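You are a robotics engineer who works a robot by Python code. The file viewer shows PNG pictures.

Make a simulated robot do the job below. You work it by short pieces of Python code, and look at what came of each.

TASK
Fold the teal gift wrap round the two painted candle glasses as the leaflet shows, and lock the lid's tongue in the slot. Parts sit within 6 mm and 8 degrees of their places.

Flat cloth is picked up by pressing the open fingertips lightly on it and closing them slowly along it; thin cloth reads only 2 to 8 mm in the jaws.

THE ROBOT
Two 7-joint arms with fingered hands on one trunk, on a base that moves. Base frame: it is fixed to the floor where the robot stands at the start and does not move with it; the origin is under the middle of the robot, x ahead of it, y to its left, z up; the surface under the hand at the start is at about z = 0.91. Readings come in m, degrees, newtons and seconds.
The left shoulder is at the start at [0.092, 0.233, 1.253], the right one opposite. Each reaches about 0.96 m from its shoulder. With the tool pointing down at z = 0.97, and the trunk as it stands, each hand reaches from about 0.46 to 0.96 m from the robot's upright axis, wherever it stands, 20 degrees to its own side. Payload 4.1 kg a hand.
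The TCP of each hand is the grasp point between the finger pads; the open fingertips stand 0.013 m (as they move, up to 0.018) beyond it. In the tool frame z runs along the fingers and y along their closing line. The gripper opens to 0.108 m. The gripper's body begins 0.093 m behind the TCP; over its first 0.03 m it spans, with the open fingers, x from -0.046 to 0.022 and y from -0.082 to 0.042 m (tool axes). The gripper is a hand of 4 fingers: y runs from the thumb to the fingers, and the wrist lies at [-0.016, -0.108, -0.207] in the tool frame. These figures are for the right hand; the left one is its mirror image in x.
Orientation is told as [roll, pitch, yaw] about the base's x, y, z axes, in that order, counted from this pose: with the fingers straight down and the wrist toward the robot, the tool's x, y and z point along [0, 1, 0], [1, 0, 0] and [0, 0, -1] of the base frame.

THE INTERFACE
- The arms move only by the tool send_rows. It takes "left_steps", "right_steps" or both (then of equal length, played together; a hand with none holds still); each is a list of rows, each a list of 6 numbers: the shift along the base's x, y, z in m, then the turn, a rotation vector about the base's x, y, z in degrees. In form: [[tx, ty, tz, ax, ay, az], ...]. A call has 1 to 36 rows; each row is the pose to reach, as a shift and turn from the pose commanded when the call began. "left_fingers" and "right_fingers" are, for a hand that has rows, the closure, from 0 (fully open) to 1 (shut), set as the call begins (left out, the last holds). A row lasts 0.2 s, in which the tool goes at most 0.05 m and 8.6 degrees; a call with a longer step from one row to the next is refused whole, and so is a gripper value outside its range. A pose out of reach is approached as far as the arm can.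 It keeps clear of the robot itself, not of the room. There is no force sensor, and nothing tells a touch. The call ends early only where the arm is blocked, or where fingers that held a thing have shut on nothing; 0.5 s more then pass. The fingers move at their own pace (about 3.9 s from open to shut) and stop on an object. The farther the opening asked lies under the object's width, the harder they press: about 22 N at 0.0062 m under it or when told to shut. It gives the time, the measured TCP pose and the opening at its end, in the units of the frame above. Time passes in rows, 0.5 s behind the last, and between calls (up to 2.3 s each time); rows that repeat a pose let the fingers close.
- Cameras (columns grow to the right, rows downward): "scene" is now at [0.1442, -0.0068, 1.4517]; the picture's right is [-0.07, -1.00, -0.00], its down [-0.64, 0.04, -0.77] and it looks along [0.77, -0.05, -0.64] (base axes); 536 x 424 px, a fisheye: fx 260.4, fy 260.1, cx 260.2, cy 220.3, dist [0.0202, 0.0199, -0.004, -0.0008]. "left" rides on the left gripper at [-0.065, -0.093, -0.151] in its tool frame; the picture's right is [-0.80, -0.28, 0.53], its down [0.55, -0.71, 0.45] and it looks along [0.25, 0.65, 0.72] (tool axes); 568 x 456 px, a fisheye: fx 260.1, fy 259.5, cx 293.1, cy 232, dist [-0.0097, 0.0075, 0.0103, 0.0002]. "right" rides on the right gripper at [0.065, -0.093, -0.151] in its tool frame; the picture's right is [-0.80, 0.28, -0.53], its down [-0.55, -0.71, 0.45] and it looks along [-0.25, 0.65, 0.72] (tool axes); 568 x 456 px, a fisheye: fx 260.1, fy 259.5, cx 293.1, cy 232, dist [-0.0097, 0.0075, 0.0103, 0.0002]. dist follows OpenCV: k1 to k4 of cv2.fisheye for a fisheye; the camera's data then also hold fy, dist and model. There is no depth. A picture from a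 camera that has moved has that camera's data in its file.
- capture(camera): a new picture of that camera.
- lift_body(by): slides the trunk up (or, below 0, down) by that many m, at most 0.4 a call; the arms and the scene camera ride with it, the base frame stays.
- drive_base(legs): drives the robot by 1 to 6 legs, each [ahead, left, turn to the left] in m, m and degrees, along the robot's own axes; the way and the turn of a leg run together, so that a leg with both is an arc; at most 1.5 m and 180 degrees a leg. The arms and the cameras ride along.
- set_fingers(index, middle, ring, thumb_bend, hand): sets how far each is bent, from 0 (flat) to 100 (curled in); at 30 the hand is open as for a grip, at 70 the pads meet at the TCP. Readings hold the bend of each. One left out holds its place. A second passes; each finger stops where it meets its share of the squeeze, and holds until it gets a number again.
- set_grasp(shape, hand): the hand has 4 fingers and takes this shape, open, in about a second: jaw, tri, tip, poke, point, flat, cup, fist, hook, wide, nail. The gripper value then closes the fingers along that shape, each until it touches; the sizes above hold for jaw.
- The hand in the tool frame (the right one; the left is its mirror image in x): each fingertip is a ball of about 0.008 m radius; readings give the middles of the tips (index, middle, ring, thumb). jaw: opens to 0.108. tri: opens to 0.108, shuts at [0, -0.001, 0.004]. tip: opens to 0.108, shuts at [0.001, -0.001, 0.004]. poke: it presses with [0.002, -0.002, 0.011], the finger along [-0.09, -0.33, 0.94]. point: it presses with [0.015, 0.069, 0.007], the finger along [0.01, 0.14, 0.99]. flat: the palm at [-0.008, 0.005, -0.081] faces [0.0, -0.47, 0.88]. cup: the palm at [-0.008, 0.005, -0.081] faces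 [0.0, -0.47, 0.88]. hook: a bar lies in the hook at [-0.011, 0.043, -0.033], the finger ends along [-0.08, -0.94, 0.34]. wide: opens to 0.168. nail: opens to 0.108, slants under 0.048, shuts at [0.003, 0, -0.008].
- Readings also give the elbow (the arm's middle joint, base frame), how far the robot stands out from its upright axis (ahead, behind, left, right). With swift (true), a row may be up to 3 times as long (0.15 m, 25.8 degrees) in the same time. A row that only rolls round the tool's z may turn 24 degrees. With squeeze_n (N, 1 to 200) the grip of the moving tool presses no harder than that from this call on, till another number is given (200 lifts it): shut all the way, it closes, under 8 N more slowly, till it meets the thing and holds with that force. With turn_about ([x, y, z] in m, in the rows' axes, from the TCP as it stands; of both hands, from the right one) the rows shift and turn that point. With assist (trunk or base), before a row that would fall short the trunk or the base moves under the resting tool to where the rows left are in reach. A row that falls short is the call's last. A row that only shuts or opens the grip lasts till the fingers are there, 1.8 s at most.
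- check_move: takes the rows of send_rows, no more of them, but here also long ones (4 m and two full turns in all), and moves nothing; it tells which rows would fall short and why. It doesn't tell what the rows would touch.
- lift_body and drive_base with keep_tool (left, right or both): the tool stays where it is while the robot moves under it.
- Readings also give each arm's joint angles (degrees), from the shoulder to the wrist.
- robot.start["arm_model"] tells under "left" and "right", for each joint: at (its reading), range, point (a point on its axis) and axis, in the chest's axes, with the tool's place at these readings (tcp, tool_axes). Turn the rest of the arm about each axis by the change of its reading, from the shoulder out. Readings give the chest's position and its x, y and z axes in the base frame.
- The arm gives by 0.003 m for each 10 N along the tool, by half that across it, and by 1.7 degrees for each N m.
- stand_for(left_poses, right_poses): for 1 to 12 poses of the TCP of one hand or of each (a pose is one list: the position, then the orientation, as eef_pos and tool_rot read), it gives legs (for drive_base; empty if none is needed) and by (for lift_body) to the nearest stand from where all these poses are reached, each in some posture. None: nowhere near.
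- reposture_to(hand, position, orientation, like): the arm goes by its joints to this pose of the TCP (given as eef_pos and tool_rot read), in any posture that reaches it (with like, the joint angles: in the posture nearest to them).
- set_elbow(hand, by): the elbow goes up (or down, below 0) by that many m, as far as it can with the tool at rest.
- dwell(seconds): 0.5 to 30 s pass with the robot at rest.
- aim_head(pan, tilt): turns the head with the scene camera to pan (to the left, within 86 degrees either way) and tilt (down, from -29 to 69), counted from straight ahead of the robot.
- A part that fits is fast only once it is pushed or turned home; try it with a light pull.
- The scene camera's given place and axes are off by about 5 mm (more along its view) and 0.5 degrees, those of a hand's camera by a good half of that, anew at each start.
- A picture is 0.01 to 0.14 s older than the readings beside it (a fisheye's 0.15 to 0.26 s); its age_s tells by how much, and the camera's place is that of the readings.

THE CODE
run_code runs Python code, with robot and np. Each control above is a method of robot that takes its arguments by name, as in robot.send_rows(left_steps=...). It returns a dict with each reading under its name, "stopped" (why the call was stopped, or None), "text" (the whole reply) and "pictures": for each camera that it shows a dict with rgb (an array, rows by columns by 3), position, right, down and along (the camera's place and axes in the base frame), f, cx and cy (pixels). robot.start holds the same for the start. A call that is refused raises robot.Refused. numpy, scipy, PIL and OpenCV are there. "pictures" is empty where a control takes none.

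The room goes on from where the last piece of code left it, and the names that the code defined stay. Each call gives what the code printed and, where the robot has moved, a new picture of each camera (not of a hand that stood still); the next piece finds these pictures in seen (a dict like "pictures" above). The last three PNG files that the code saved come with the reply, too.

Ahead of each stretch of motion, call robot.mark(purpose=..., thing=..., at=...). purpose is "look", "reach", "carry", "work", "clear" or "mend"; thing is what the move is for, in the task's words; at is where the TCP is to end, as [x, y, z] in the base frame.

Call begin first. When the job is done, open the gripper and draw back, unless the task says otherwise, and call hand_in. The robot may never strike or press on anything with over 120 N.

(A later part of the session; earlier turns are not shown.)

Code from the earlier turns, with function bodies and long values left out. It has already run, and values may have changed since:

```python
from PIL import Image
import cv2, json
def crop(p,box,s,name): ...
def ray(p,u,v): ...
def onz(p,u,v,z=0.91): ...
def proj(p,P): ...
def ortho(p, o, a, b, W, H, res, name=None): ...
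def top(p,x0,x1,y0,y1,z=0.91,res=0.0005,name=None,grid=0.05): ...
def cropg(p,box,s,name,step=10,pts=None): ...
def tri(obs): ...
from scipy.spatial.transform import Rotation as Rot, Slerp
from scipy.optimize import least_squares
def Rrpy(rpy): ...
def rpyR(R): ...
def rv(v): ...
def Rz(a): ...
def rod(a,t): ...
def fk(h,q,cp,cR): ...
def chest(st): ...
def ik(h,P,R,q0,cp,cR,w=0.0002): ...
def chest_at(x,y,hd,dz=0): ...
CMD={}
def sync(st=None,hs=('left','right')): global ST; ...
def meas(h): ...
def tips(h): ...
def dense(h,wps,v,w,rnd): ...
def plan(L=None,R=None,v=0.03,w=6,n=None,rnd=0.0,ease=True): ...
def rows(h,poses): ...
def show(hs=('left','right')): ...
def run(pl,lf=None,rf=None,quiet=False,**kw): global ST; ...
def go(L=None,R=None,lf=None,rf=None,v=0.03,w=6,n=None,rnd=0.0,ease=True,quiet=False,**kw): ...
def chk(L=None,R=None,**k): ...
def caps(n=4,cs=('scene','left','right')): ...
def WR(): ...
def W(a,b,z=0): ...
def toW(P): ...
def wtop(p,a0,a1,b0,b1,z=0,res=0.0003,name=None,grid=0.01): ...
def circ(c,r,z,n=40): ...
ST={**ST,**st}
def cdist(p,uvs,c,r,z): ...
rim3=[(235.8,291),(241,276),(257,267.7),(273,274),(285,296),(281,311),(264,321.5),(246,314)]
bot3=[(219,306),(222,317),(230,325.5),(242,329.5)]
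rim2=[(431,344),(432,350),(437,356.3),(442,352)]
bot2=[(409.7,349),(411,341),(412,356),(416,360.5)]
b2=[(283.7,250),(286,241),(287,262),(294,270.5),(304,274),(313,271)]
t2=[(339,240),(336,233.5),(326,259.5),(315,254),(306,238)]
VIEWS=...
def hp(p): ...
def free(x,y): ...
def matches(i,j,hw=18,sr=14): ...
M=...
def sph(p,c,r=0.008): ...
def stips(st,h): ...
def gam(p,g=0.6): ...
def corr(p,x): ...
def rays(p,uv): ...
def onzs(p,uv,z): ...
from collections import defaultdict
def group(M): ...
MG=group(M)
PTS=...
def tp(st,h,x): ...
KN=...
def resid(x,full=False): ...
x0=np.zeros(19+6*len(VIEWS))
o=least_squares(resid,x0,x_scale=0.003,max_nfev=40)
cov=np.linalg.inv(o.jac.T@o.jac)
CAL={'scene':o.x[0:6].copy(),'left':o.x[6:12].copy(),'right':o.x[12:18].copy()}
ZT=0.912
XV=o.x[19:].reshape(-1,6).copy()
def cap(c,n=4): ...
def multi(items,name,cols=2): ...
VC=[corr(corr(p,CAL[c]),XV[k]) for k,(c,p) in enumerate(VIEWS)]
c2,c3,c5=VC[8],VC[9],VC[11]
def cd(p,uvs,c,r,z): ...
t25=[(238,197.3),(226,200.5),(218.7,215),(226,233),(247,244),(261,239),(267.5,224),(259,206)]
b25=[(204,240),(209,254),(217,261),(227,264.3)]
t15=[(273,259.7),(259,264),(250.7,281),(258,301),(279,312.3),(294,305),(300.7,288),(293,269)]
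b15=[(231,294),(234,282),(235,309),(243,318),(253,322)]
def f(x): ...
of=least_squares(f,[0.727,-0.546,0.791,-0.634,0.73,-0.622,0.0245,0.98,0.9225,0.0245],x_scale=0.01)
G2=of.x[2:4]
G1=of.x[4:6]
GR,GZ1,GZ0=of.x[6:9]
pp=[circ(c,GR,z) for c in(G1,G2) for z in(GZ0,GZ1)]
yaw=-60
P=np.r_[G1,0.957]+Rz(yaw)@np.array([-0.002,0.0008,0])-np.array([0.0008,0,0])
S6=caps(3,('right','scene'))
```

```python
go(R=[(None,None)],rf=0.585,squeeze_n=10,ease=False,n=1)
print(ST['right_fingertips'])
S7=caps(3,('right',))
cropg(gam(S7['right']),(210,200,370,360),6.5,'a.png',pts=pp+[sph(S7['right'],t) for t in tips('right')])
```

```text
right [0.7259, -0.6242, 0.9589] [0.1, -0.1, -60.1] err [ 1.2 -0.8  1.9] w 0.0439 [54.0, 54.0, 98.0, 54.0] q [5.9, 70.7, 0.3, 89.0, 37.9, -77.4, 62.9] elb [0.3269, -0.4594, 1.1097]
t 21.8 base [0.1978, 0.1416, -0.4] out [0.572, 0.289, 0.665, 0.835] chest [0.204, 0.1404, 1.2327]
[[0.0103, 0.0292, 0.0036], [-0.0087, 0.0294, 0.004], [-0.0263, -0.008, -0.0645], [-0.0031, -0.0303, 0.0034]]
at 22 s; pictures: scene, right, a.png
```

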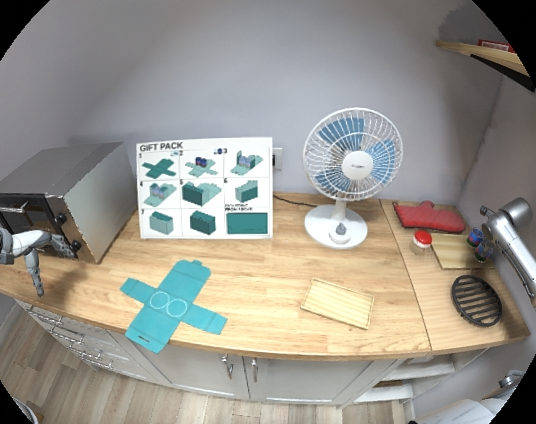

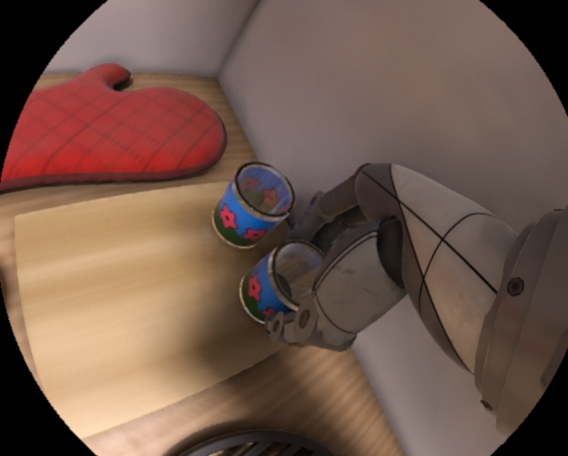

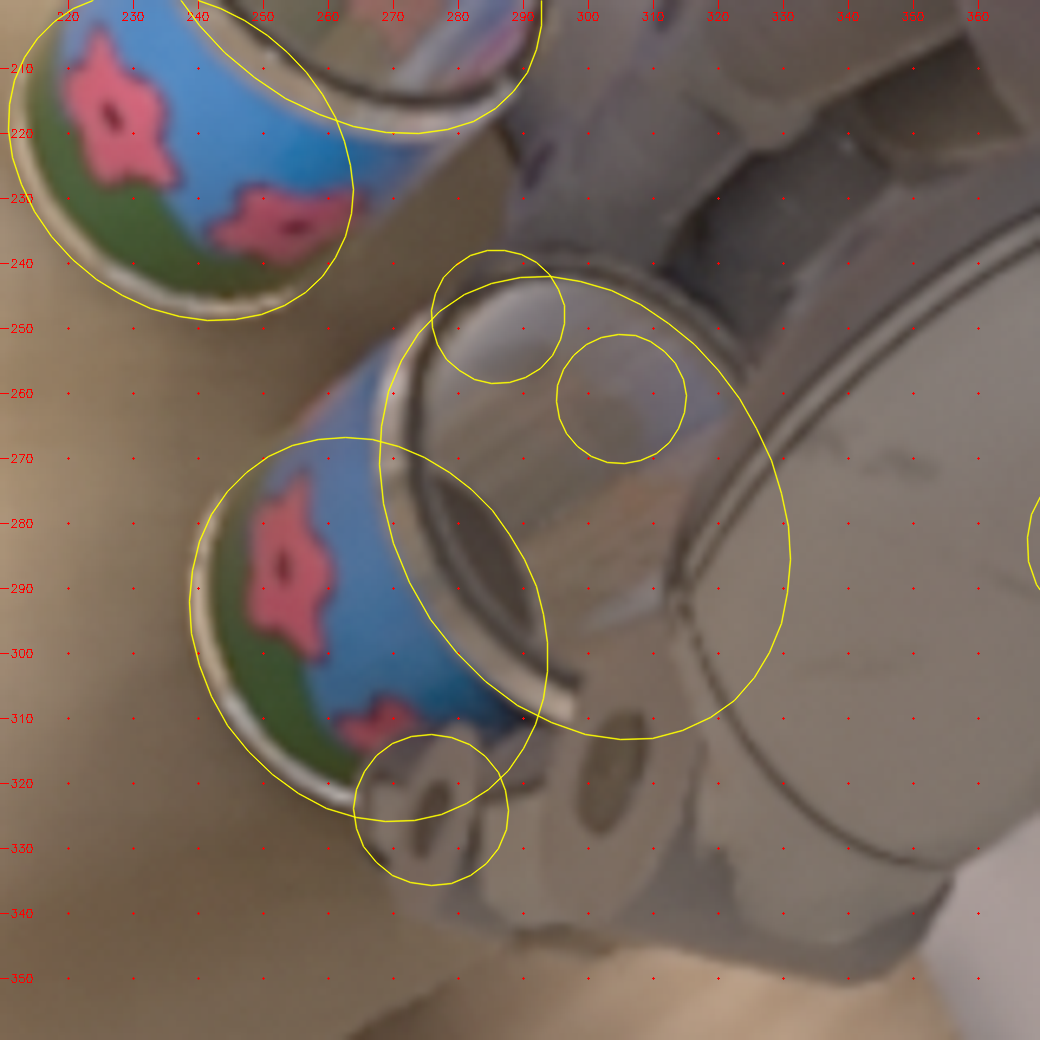

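```python
def shift(pa,pb,box):
    g=lambda p:cv2.cvtColor(p['rgb'],cv2.COLOR_RGB2GRAY).astype(np.float32)
    A=g(pa)[box[1]:box[3],box[0]:box[2]]; Wm=np.array([[1,0,box[0]],[0,1,box[1]]],np.float32)
    try: cc,Wm=cv2.findTransformECC(A,g(pb),Wm,cv2.MOTION_TRANSLATION,(3,60,1e-5),None,3)
    except Exception as e: return None
    return (Wm[:,2]-box[:2]).round(2),round(cc,3)
BX={'glove':(90,60,150,110),'board':(5,200,40,235),'g2':(215,190,270,245),'g1':(240,265,270,305),'trivet':(210,425,280,455)}
print({k:shift(S6['right'],S7['right'],b) for k,b in BX.items()})
go(R=[(None,None)],rf=0.625,ease=False,n=1)
print(ST['right_fingertips'])
S8=caps(3,('right',))
print({k:shift(S7['right'],S8['right'],b) for k,b in BX.items()})
cropg(gam(S8['right']),(210,200,370,360),6.5,'a.png',pts=pp+[sph(S8['right'],t) for t in tips('right')])
```

```text
{'glove': (array([ 0.17, -1.7 ]), 0.998), 'board': (array([-1.17, -1.52]), 0.997), 'g2': (array([ 1.21, -1.53]), 0.988), 'g1': (array([ 1.33, -1.59]), 0.975), 'trivet': (array([1.13, 1.45]), 0.953)}
right [0.7261, -0.6254, 0.9582] [0.0, -0.1, -60.1] err [ 1.4 -2.   1.2] w 0.0434 [54.0, 54.0, 100.0, 54.0] q [5.9, 70.7, 0.3, 89.1, 37.9, -77.4, 63.0] elb [0.3281, -0.4597, 1.1082]
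t 22.5 base [0.1978, 0.1416, -0.4] out [0.572, 0.289, 0.665, 0.834] chest [0.204, 0.1404, 1.2327]
[[0.0097, 0.0289, 0.0037], [-0.0087, 0.0294, 0.004], [-0.0263, -0.0057, -0.0688], [-0.0019, -0.0301, 0.0026]]
{'glove': (array([0.27, 0.07]), 0.999), 'board': (array([0.38, 0.03]), 0.999), 'g2': (array([ 0.48, -0.07]), 0.996), 'g1': (array([-0.35,  0.53]), 0.988), 'trivet': (array([ 0.16, -0.19]), 0.993)}
at 23 s; pictures: scene, a.png
```

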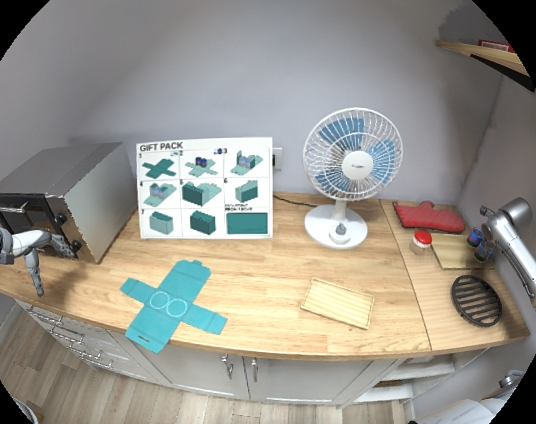

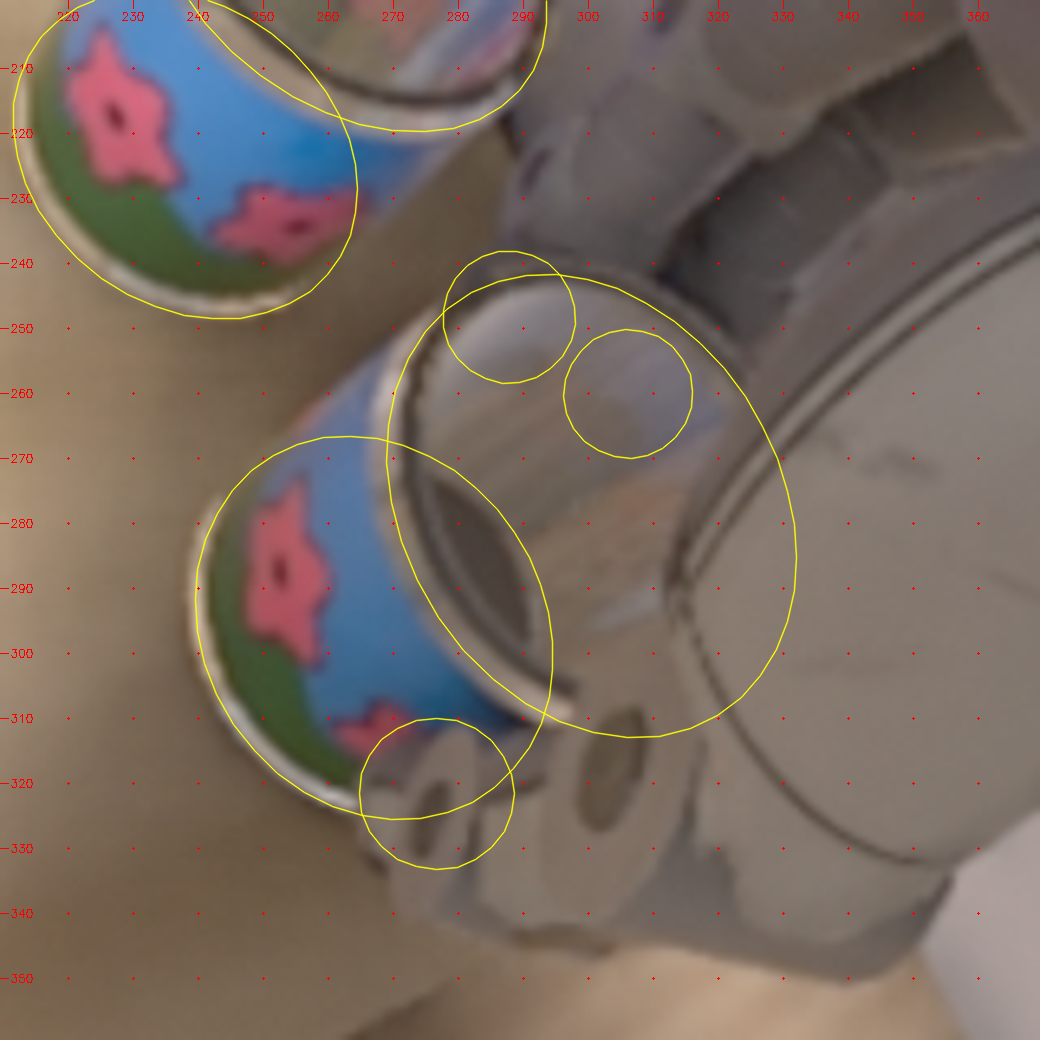

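```python
def ringfit(p,c0,z=ZT+0.001):
    t=np.linspace(0,2*np.pi,72,endpoint=False); rr=np.linspace(0.021,0.030,46); c=np.array(c0[:2],float); g=p['rgb'][...,0].astype(np.float32)
    for it in range(4):
        P=np.stack([c[0]+np.outer(np.cos(t),rr),c[1]+np.outer(np.sin(t),rr),np.full((72,46),z)],-1); uv=proj(p,P).astype(np.float32)
        I=cv2.remap(g,uv[...,0],uv[...,1],cv2.INTER_CUBIC); k=I.argmax(1); X=P[np.arange(72),k,:2]
        o=least_squares(lambda x:np.linalg.norm(X-x[:2],axis=1)-x[2],[*c,0.025],loss='cauchy',f_scale=0.0004); c=o.x[:2]
    return o.x
for k in(1,2,3,4,5):
    a=ringfit(VC[k],[0.695,0.371]); b=ringfit(VC[k],[0.673,0.322]); print(k,a,b,(a+b)[:2]/2,np.degrees(np.arctan2(*(a-b)[1::-1]))-90,np.linalg.norm((a-b)[:2]))
robot.mark(purpose='carry',thing='first painted candle glass',at=[0.695,0.371,0.949])
P=CMD['right'][0]
go(R=[(P+[-0.004,0.008,0.03],None),(P+[-0.015,0.05,0.06],[0,0,-54])],v=0.015,rnd=0.7)
S9=caps(3,('right',)); print(shift(S8['right'],S9['right'],BX['g1']))
```

```text
1 [0.6926 0.3702 0.0244] [0.6704 0.3212 0.0249] [0.6815 0.3457] -24.35211885595315 0.053777325427626546
2 [0.6929 0.3703 0.0247] [0.6705 0.3212 0.0247] [0.6817 0.3458] -24.523127157743232 0.053977187950150225
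3 [0.6927 0.3706 0.0247] [0.6702 0.3215 0.0248] [0.6814 0.346 ] -24.606263738616008 0.05395624960373357
4 [0.6928 0.3703 0.0248] [0.6704 0.3211 0.0249] [0.6816 0.3457] -24.418068392789394 0.05396898598460709
5 [0.6926 0.3701 0.0248] [0.6702 0.3211 0.0247] [0.6814 0.3456] -24.589516260168296 0.05385727906785543
right [0.7118, -0.5744, 1.0159] [0.0, -0.2, -54.1] err [ 2.1 -1.  -1.1] w 0.0429 [54.0, 54.0, 100.0, 55.0] q [0.4, 74.6, 7.6, 102.4, 43.0, -83.6, 63.0] elb [0.3003, -0.4684, 1.1359]
t 24.8 base [0.1978, 0.1416, -0.4] out [0.562, 0.289, 0.665, 0.782] chest [0.2033, 0.1414, 1.2332]
(array([-0.39,  0.64]), 0.862)
at 25 s; pictures: scene, right
```

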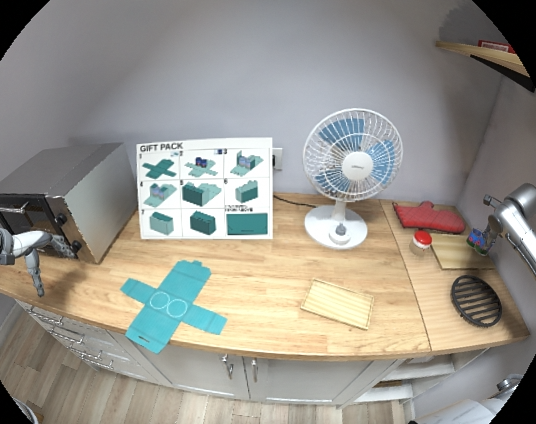

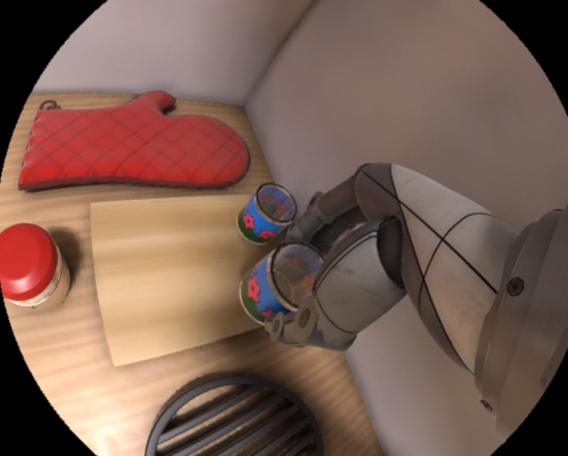

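```python
WO=np.array([0.6815,0.3457,ZT]); WY=-24.5
RL=W(0,0.027); RR=W(0,-0.027)
Rw=[([0.69,-0.42,1.025],[0,0,-35]),([0.72,-0.1,1.02],[0,0,0]),([RL[0],RL[1]-0.04,1.0],[0,0,22]),([RL[0],RL[1],0.962],[0,0,25])]
chk(R=Rw,v=0.04,rnd=1.5)
```

```text
every row is in reach
right fingertips at the last pose, as now bent (base frame): [[0.716, 0.391, 0.959], [0.724, 0.373, 0.959], [0.702, 0.343, 1.034], [0.667, 0.354, 0.96]]
at 25 s; pictures: scene
```

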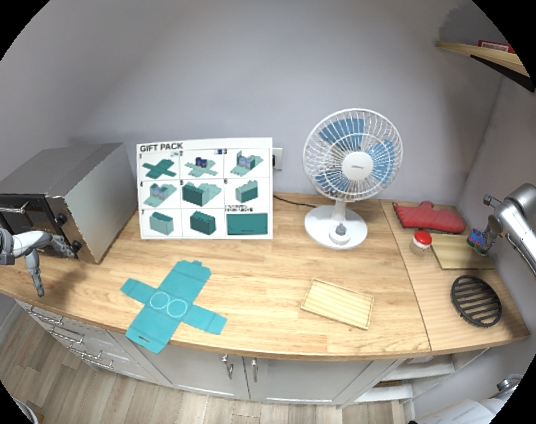

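```python
def sim(h,poses,q=None,st=None,every=3):
    st=st or ST; cp,cR=chest(st); q=np.array(st[h+'_joint angles'] if q is None else q,float); out=[]
    off=np.array([-0.004,0,0.004])
    for p,r_ in poses:
        q,e=ik(h,p+off,r_,q,cp,cR); out.append((q,e,fk(h,q,cp,cR)[2]))
    return out
pl=plan(R=Rw,v=0.04,rnd=1.5); o_=sim('right',pl['right'])
for q,e,pt in o_[::4]+o_[-1:]: print(q.round(0),round(e,3),pt[3])
if min(pt[3][2] for q,e,pt in o_)>1.03:
    run(pl)
    S10=caps(3); print(shift(S8['right'],S10['right'],BX['g1']))
    Pm=meas('right')[0]; zb=Pm[2]-0.0345
    pp=[circ(RL,0.0248,ZT+0.001),circ(RR,0.0248,ZT+0.001),circ(RL,0.0255,zb),circ(RL,0.0255,zb+0.052)]
    multi([(gam(S10['right']),(210,230,340,350),5,pp),(S10['left'],(440,100,560,220),5,pp),(S10['scene'],(130,260,200,330),8.5,pp)],'a.png')
```

```text
[ -1.  75.   9. 105.  44. -84.  63.] 0.0 [ 0.2962 -0.4676  1.1363]
[ -5.  74.   9. 127.  46. -88.  64.] 0.0 [ 0.2805 -0.4662  1.1283]
[ 11.  71.  -9. 140.  44. -93.  67.] 0.0 [ 0.3465 -0.4539  1.1129]
[  27.   41.  -19.  143.   33. -114.   53.] 0.018 [ 0.4654 -0.3256  0.9912]
[  44.   35.  -45.  142.   31. -114.   70.] 0.0 [ 0.5548 -0.2637  1.0265]
[  55.   19.  -59.  130.   28. -113.   75.] 0.0 [ 0.6091 -0.1415  1.0405]
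[  62.    3.  -66.  110.   26. -103.   74.] 0.0 [ 0.6165 -0.0265  1.0587]
[ 62.   1. -69. 105.  25. -98.  74.] 0.0 [ 0.6108 -0.0096  1.0555]
at 25 s; pictures: none, as the robot has not moved
```

```python
Rw=[([0.70,-0.42,1.04],[0,0,-35]),([0.745,-0.1,1.06],[0,0,0]),([RL[0]+0.005,RL[1]-0.05,1.035],[0,0,22])]
go(R=Rw,v=0.04,rnd=2)
```

```text
right [0.6988, 0.3189, 1.037] [0.2, 0.1, 21.7] err [ 1.1 -1.4  2. ] w 0.0427 [55.0, 55.0, 100.0, 55.0] q [78.5, 14.5, -71.3, 117.5, 42.9, -97.9, 89.2] elb [0.6691, -0.0664, 1.1707]
t 31.0 base [0.1978, 0.1416, -0.4] out [0.568, 0.289, 0.669, 0.306] chest [0.2044, 0.1441, 1.2324]
at 31 s; pictures: scene, right
```

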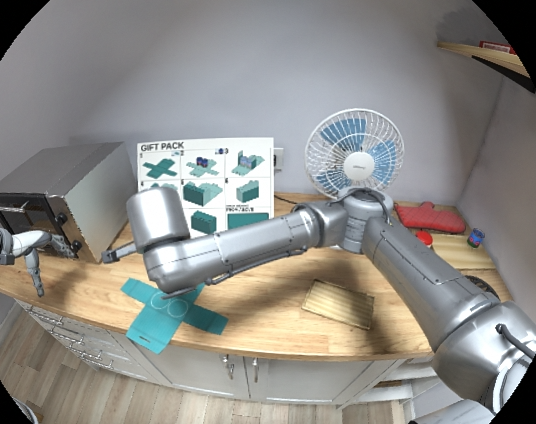

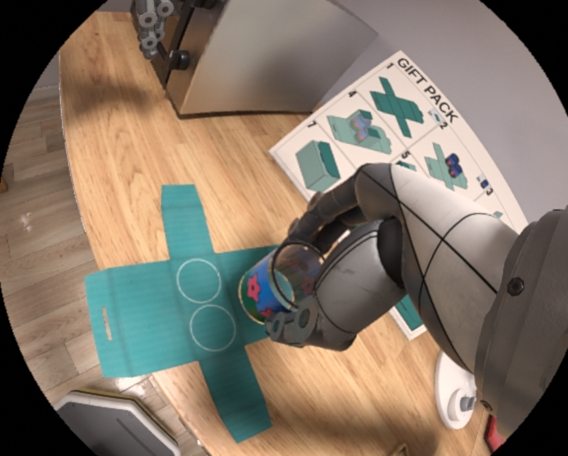

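```python
S10=caps(3); print(shift(S8['right'],S10['right'],BX['g1']))
print(ringfit(S10['right'],RL),ringfit(S10['right'],RR),ringfit(S10['left'],RL),ringfit(S10['left'],RR),RL,RR)
go(R=[([RL[0],RL[1]-0.005,0.98],[0,0,22]),([RL[0],RL[1],0.957],None)],v=0.02,rnd=1)
S11=caps(3)
Pm=meas('right')[0]; zb=Pm[2]-0.0345
pp=[circ(RL,0.0248,ZT+0.001),circ(RR,0.0248,ZT+0.001),circ(RL,0.0255,zb),circ(RL,0.0255,zb+0.052)]
multi([(gam(S11['right']),(210,230,340,380),4.7,pp),(S11['left'],(440,100,560,220),5,pp),(gam(S11['right']),(210,230,340,380),4.7),(S11['left'],(440,100,560,220),5)],'a.png')
```

```text
(array([-0.24,  0.03]), 0.758)
[0.6932 0.3711 0.0248] [0.6708 0.3217 0.0248] [0.6932 0.3717 0.0247] [0.6708 0.3229 0.0246] [0.6927 0.3703 0.912 ] [0.6703 0.3211 0.912 ]
right [0.6944, 0.3701, 0.9585] [0.1, 0.1, 21.7] err [ 1.7 -0.2  1.5] w 0.0426 [55.0, 55.0, 100.0, 55.0] q [77.9, 7.6, -81.7, 107.1, 37.3, -89.4, 93.5] elb [0.6553, -0.0252, 1.151]
t 32.9 base [0.1978, 0.1416, -0.4] out [0.563, 0.289, 0.669, 0.308] chest [0.2044, 0.1445, 1.2321]
at 33 s; pictures: scene, right, a.png
```

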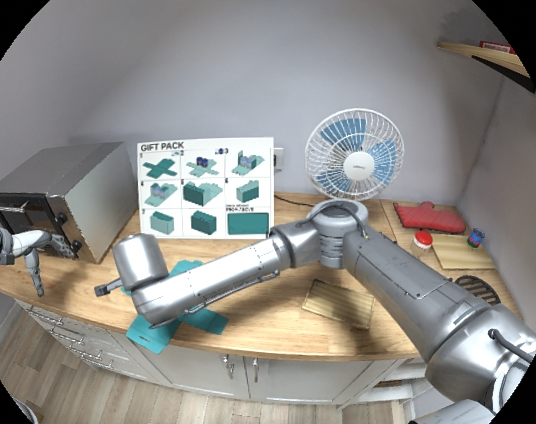

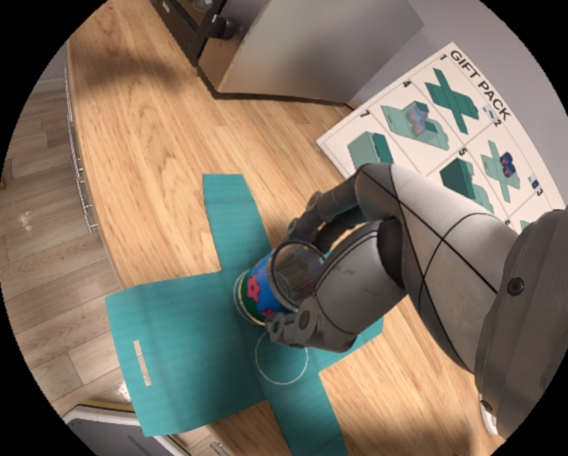

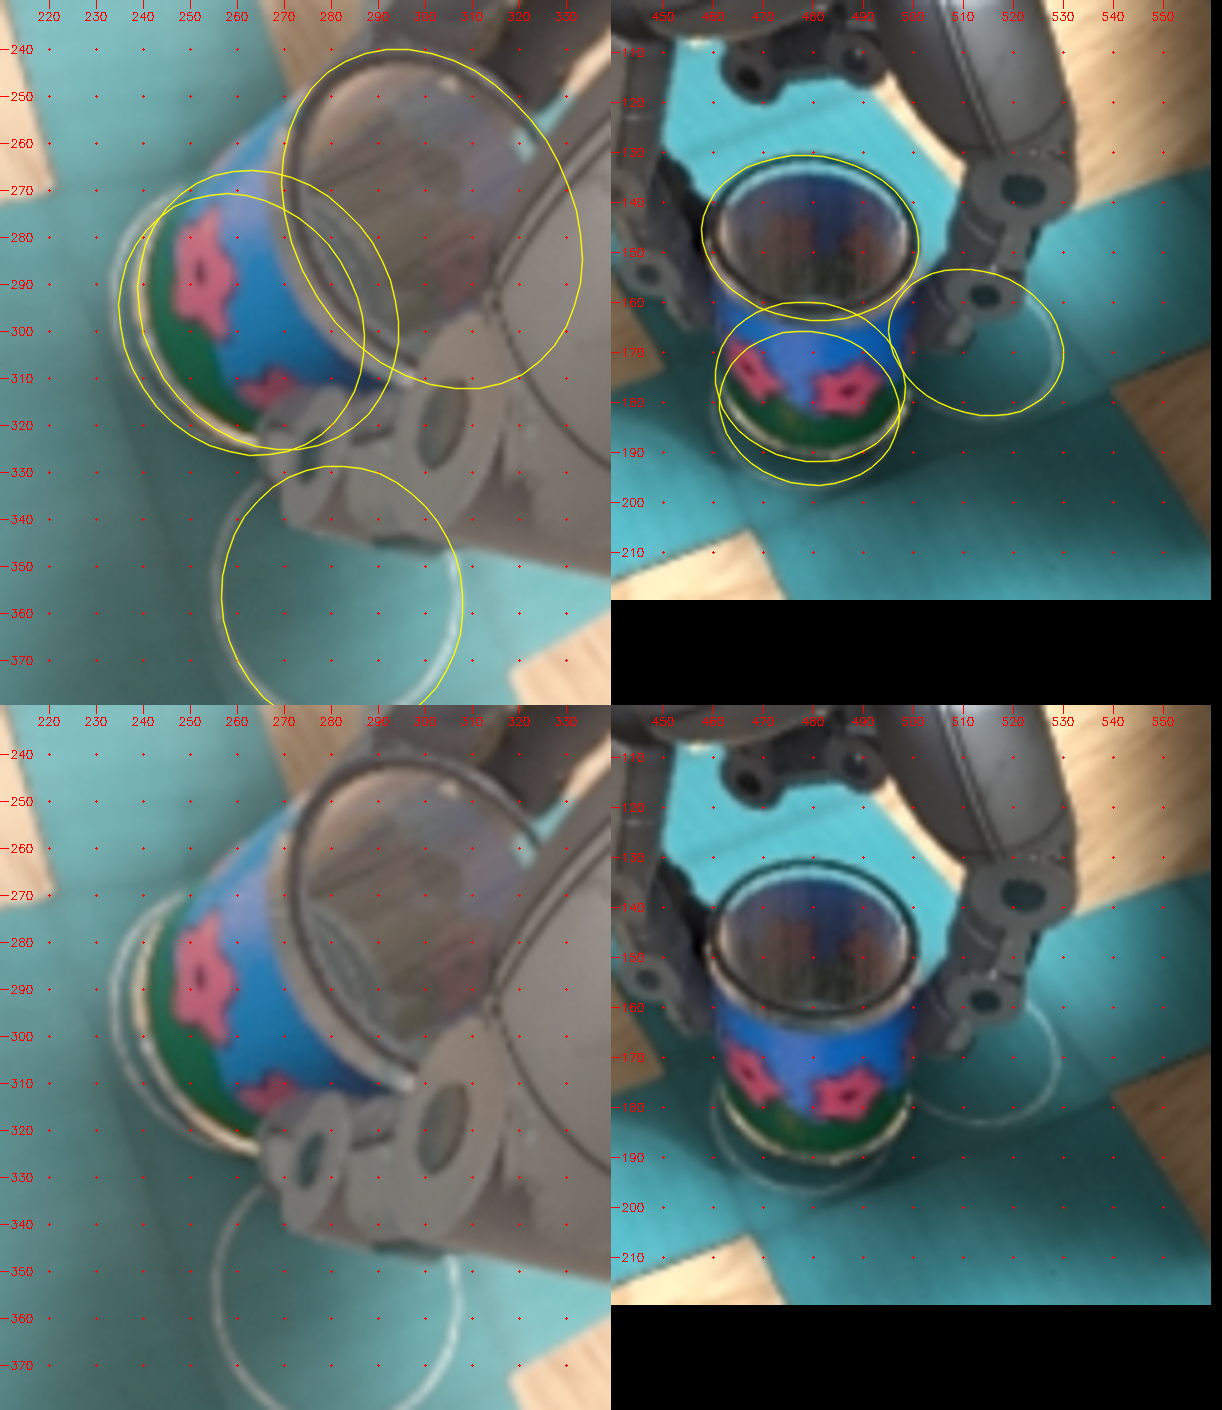

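```python
P=CMD['right'][0]+[0.0008,0.0,0]; P[2]=0.9465
go(R=[(P,None)],v=0.005)
S12=caps(3,('right','left')); print(shift(S11['right'],S12['right'],BX['g1']))
multi([(gam(S12['right']),(210,230,340,380),4.7),(S12['left'],(440,110,540,220),6)],'a.png')
```

```text
right [0.6954, 0.3697, 0.9477] [0.2, 0.0, 21.7] err [ 1.9 -0.6  1.2] w 0.0437 [55.0, 55.0, 100.0, 53.0] q [77.0, 7.4, -82.6, 106.6, 36.1, -88.7, 93.6] elb [0.6539, -0.0235, 1.1457]
t 34.4 base [0.1978, 0.1416, -0.4] out [0.563, 0.289, 0.669, 0.308] chest [0.2041, 0.1443, 1.2322]
(array([ 0.44, -0.68]), 0.95)
at 34 s; pictures: scene, right, a.png
```

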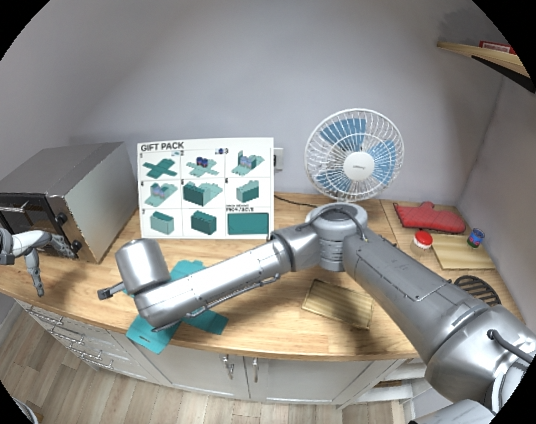

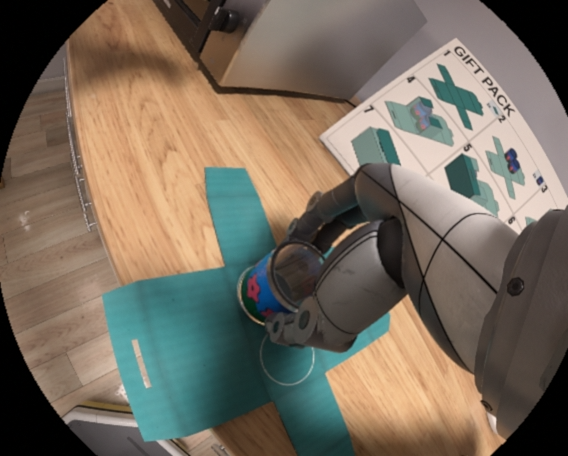

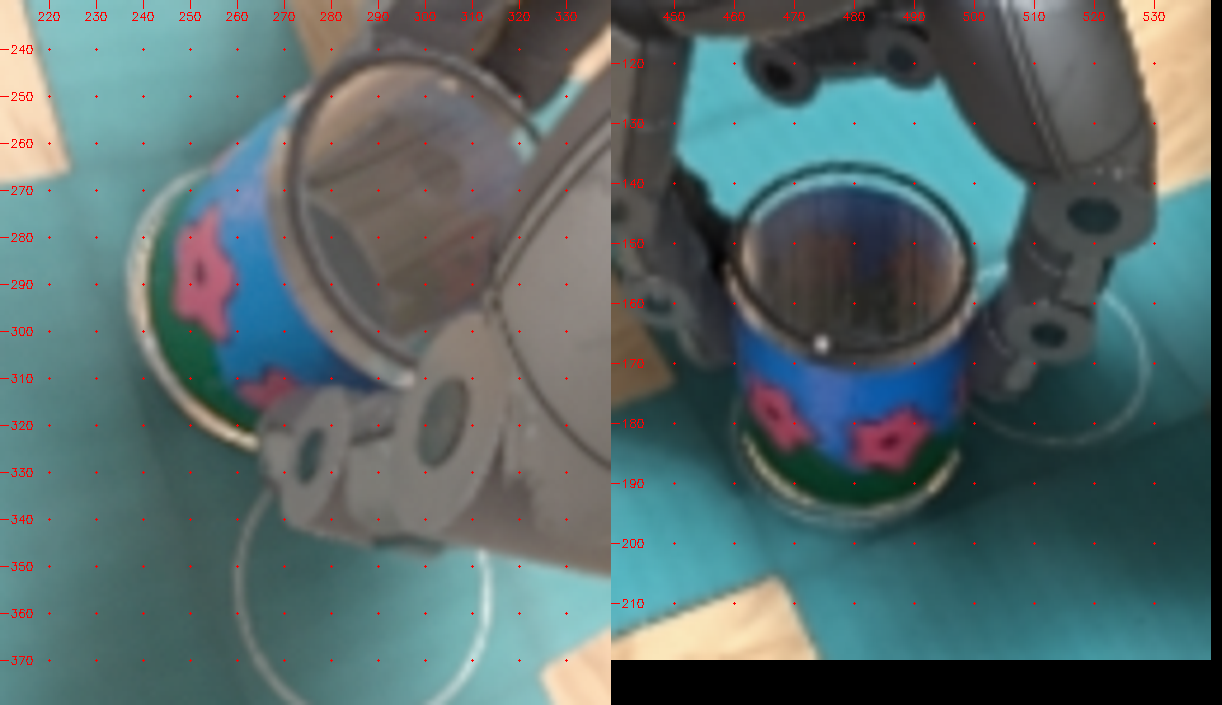

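```python
robot.mark(purpose='clear',thing='first painted candle glass',at=[0.695,0.36,1.01])
go(R=[(None,None)],rf=0.35,ease=False,n=1)
P=CMD['right'][0]; yaw=-21
T=np.r_[G2,1.005]+Rz(yaw)@np.array([0,0.0008,0])+np.array([-0.0012,0.001,0])
Rw=[(P+[0,0,0.055],None),([0.70,0.30,1.04],[0,0,18]),([0.745,-0.1,1.06],[0,0,0]),([0.74,-0.42,1.05],[0,0,-20]),(T+[-0.008,0.02,0.015],[0,0,yaw]),(T,None)]
kw=dict(v=[0.02,0.04,0.045,0.045,0.035,0.015],rnd=1.2)
t=robot.check_move(right_steps=rows('right',plan(R=Rw,**kw)['right']))['text']; print(t)
if t.startswith('every'):
    robot.mark(purpose='reach',thing='second painted candle glass',at=[float(G2[0]),float(G2[1]),0.957])
    go(R=Rw,**kw)
    S13=caps(3)
    pp=[circ(G2,GR,z) for z in(GZ0,GZ1)]
    multi([(gam(S13['right']),(210,220,340,370),4.7,pp),(S13['left'],(440,110,540,220),6)],'a.png')
    print((np.r_[G2,0.95]-meas('right')[0])@meas('right')[1])
```

```text
right [0.6956, 0.3696, 0.9465] [0.1, 0.1, 21.7] err [ 2.1 -0.7  0. ] w 0.0689 [44.0, 45.0, 95.0, 45.0] q [77.0, 7.4, -82.7, 106.5, 36.1, -88.7, 93.6] elb [0.6539, -0.0235, 1.1457]
t 36.0 base [0.1978, 0.1416, -0.4] out [0.571, 0.289, 0.669, 0.308] chest [0.2043, 0.1445, 1.2321]
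every row is in reach
right fingertips at the last pose, as now bent (base frame): [[0.836, -0.645, 1.002], [0.83, -0.663, 1.002], [0.776, -0.662, 1.066], [0.752, -0.629, 1.003]]
right [0.7936, -0.6397, 1.0055] [0.2, -0.1, -21.0] err [ 1.3 -1.1  0.5] w 0.0693 [44.0, 45.0, 95.0, 44.0] q [43.8, 93.2, -58.6, 72.9, 91.7, -39.9, 16.8] elb [0.3805, -0.4668, 1.2731]
t 43.1 base [0.1978, 0.1416, -0.4] out [0.664, 0.289, 0.664, 0.839] chest [0.2033, 0.1419, 1.2317]
[-0.0009 -0.0002  0.0555]
at 43 s; pictures: scene, right, a.png
```

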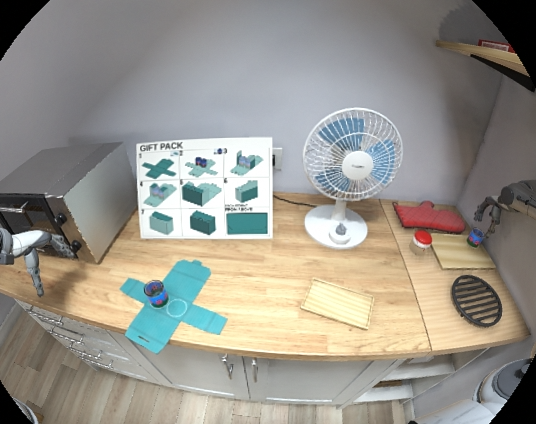

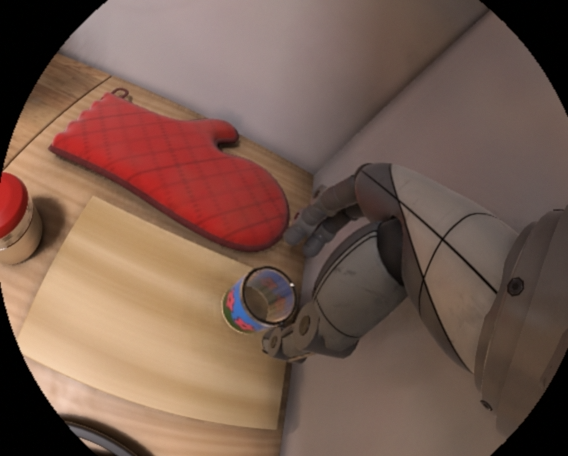

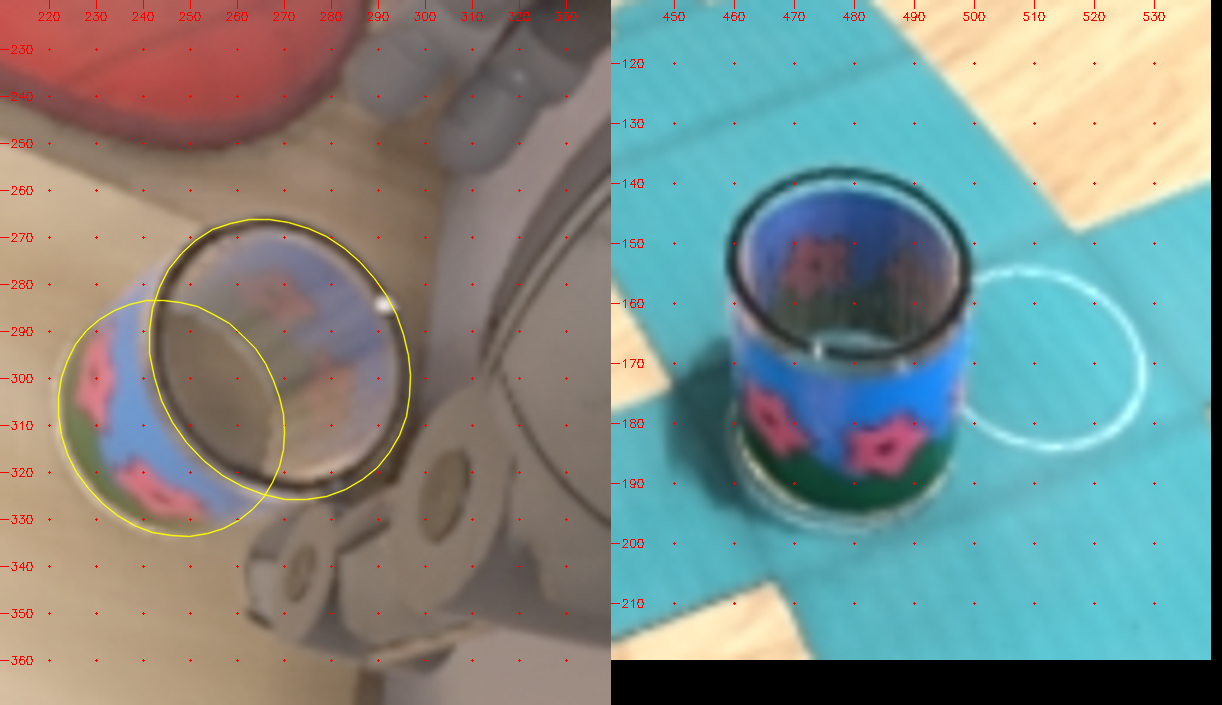

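```python
P=CMD['right'][0].copy()+[0,0.0003,0]; P[2]=0.9575
go(R=[(P,None)],v=0.014)
go(R=[(None,None)],rf=0.625,squeeze_n=10,ease=False,n=1)
print(ST['right_fingertips'])
S14=caps(3,('right',))
if 0.0415<ST['right_width']<0.048:
    robot.mark(purpose='carry',thing='second painted candle glass',at=[float(RR[0]),float(RR[1]),0.947])
    go(R=[(P+[-0.002,0.006,0.03],None),(P+[-0.025,0.06,0.065],[0,0,-23])],v=0.017,rnd=0.7)
    S15=caps(3,('right',)); print(shift(S14['right'],S15['right'],BX['g1']))
    multi([(gam(S14['right']),(210,220,340,370),4.7,pp),(gam(S15['right']),(210,220,340,370),4.7)],'a.png')
```

```text
right [0.7939, -0.6393, 0.9578] [0.2, -0.1, -21.0] err [ 1.6 -1.   0.3] w 0.0693 [44.0, 45.0, 95.0, 44.0] q [40.3, 90.4, -59.4, 71.9, 89.7, -35.1, 18.2] elb [0.3832, -0.4679, 1.2521]
t 44.9 base [0.1978, 0.1416, -0.4] out [0.663, 0.289, 0.665, 0.838] chest [0.2032, 0.142, 1.2317]
right [0.7942, -0.6394, 0.9575] [0.2, -0.1, -21.0] err [ 1.9 -1.1  0. ] w 0.0443 [55.0, 55.0, 99.0, 53.0] q [40.3, 90.4, -59.4, 71.9, 89.8, -35.1, 18.2] elb [0.3832, -0.4679, 1.2521]
t 46.4 base [0.1978, 0.1416, -0.4] out [0.657, 0.289, 0.664, 0.838] chest [0.2034, 0.1418, 1.2317]
[[0.0086, 0.0277, 0.0034], [-0.0089, 0.0296, 0.0038], [-0.027, -0.0066, -0.0645], [-0.0032, -0.0309, 0.0024]]
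right [0.7675, -0.5783, 1.0228] [0.1, -0.3, -22.9] err [ 0.2 -0.   0.3] w 0.0419 [55.0, 54.0, 100.0, 55.0] q [39.2, 102.3, -58.6, 93.0, 79.1, -37.3, 39.5] elb [0.3358, -0.469, 1.3151]
t 48.5 base [0.1978, 0.1416, -0.4] out [0.629, 0.289, 0.665, 0.779] chest [0.2032, 0.142, 1.2317]
(array([-1.21,  0.83]), 0.942)
at 48 s; pictures: scene, right, a.png
```

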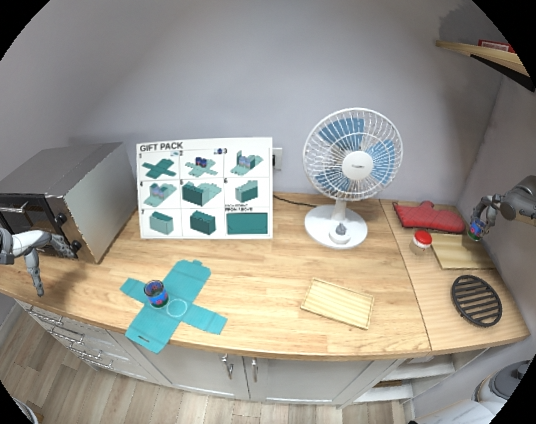

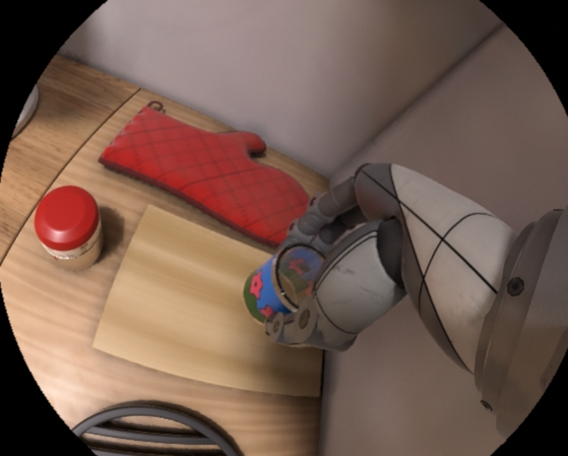

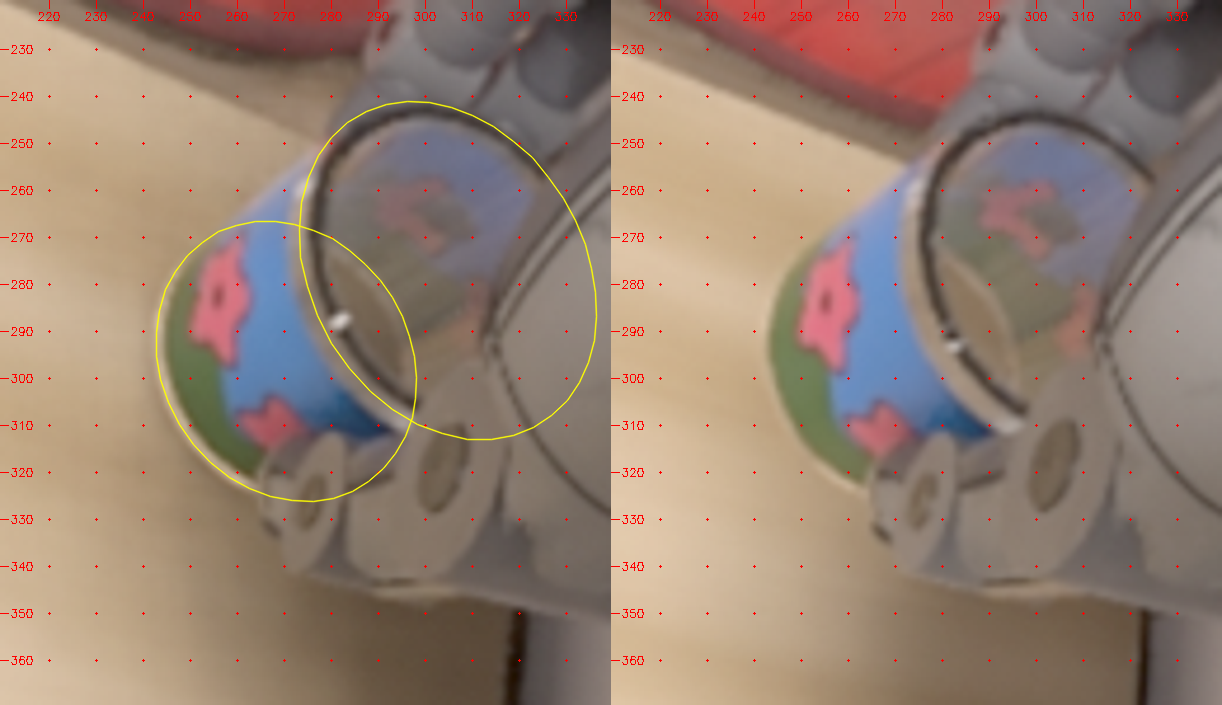

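```python
yaw=-15
Rw=[([0.74,-0.42,1.045],[0,0,-22]),([0.735,-0.1,1.05],[0,0,-10]),(W(0,-0.10,0.10),[0,0,yaw]),(W(0,-0.036,0.07),None),(W(-0.001,-0.030,0.045),None)]
kw=dict(v=[0.04,0.04,0.04,0.025,0.012],rnd=1.2)
t=robot.check_move(right_steps=rows('right',plan(R=Rw,**kw)['right']))['text']; print(t)
if t.startswith('every'):
    go(R=Rw,**kw)
    S16=caps(3); print(shift(S15['right'],S16['right'],BX['g1']))
    Pm=meas('right')[0]; zb=Pm[2]-0.0345; print(toW(Pm))
    pp=[circ(RL,0.0248,ZT+0.001),circ(RR,0.0248,ZT+0.001),circ(RR,0.025,zb),circ(RR,0.025,zb+0.052)]
    multi([(gam(S16['right']),(170,220,340,350),4,pp),(S16['left'],(440,100,560,210),5,pp),(gam(S16['right']),(170,220,340,350),4),(S16['left'],(440,100,560,210),5)],'a.png')
```

```text
right hand would fall short: row 16, 17, 18, 19 (row 16: joint 4, 6 at its end (1 is at the shoulder); short by 0.041 m and 1.0 degrees; another posture of the arm reaches the last pose; with assist the robot looks for a place from which the rows are in reach)
right fingertips at the last pose, as now bent (base frame): [[0.699, 0.319, 0.954], [0.695, 0.302, 0.954], [0.659, 0.293, 1.029], [0.639, 0.323, 0.955]]
at 48 s; pictures: scene
```

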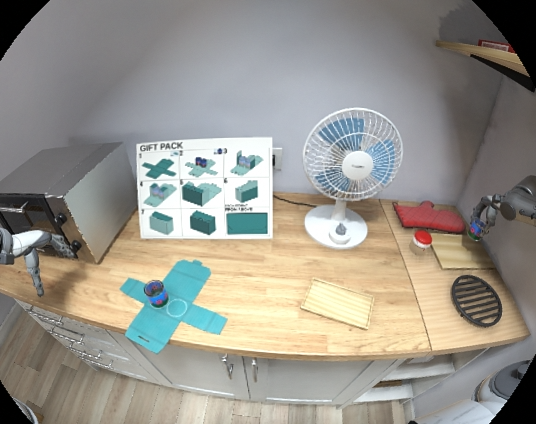

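```python
yaw=-12
Rw=[([0.745,-0.42,1.045],[0,0,-22]),([0.75,-0.1,1.04],[0,0,-10]),([0.73,0.08,1.02],[0,0,-8]),([0.678,0.26,0.995],[0,0,yaw]),(W(0,-0.036,0.066),None),(W(-0.001,-0.030,0.045),None)]
kw=dict(v=[0.04,0.04,0.04,0.04,0.025,0.012],rnd=1.2)
t=robot.check_move(right_steps=rows('right',plan(R=Rw,**kw)['right']))['text']; print(t)
if t.startswith('every'):
    go(R=Rw,**kw)
    S16=caps(3); print(shift(S15['right'],S16['right'],BX['g1']))
    Pm=meas('right')[0]; zb=Pm[2]-0.0345; print(toW(Pm))
    pp=[circ(RL,0.0248,ZT+0.001),circ(RR,0.0248,ZT+0.001),circ(RR,0.025,zb),circ(RR,0.025,zb+0.052)]
    multi([(gam(S16['right']),(170,220,340,350),4,pp),(S16['left'],(440,100,560,210),5,pp),(gam(S16['right']),(170,220,340,350),4),(S16['left'],(440,100,560,210),5)],'a.png')
```

```text
every row is in reach
right fingertips at the last pose, as now bent (base frame): [[0.699, 0.321, 0.954], [0.696, 0.303, 0.954], [0.66, 0.292, 1.029], [0.639, 0.322, 0.955]]
right [0.6698, 0.3185, 0.9581] [-0.1, 0.1, -12.0] err [ 1.7 -0.3  1.1] w 0.0424 [55.0, 55.0, 100.0, 55.0] q [96.2, 7.8, -93.9, 113.2, 59.3, -96.7, 139.9] elb [0.663, 0.0104, 1.2619]
t 55.3 base [0.1978, 0.1416, -0.4] out [0.551, 0.289, 0.669, 0.311] chest [0.2054, 0.1446, 1.2332]
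(array([1.16, 9.09]), 0.291)
[ 0.0006 -0.0296  0.0461]
at 55 s; pictures: scene, right, a.png
```

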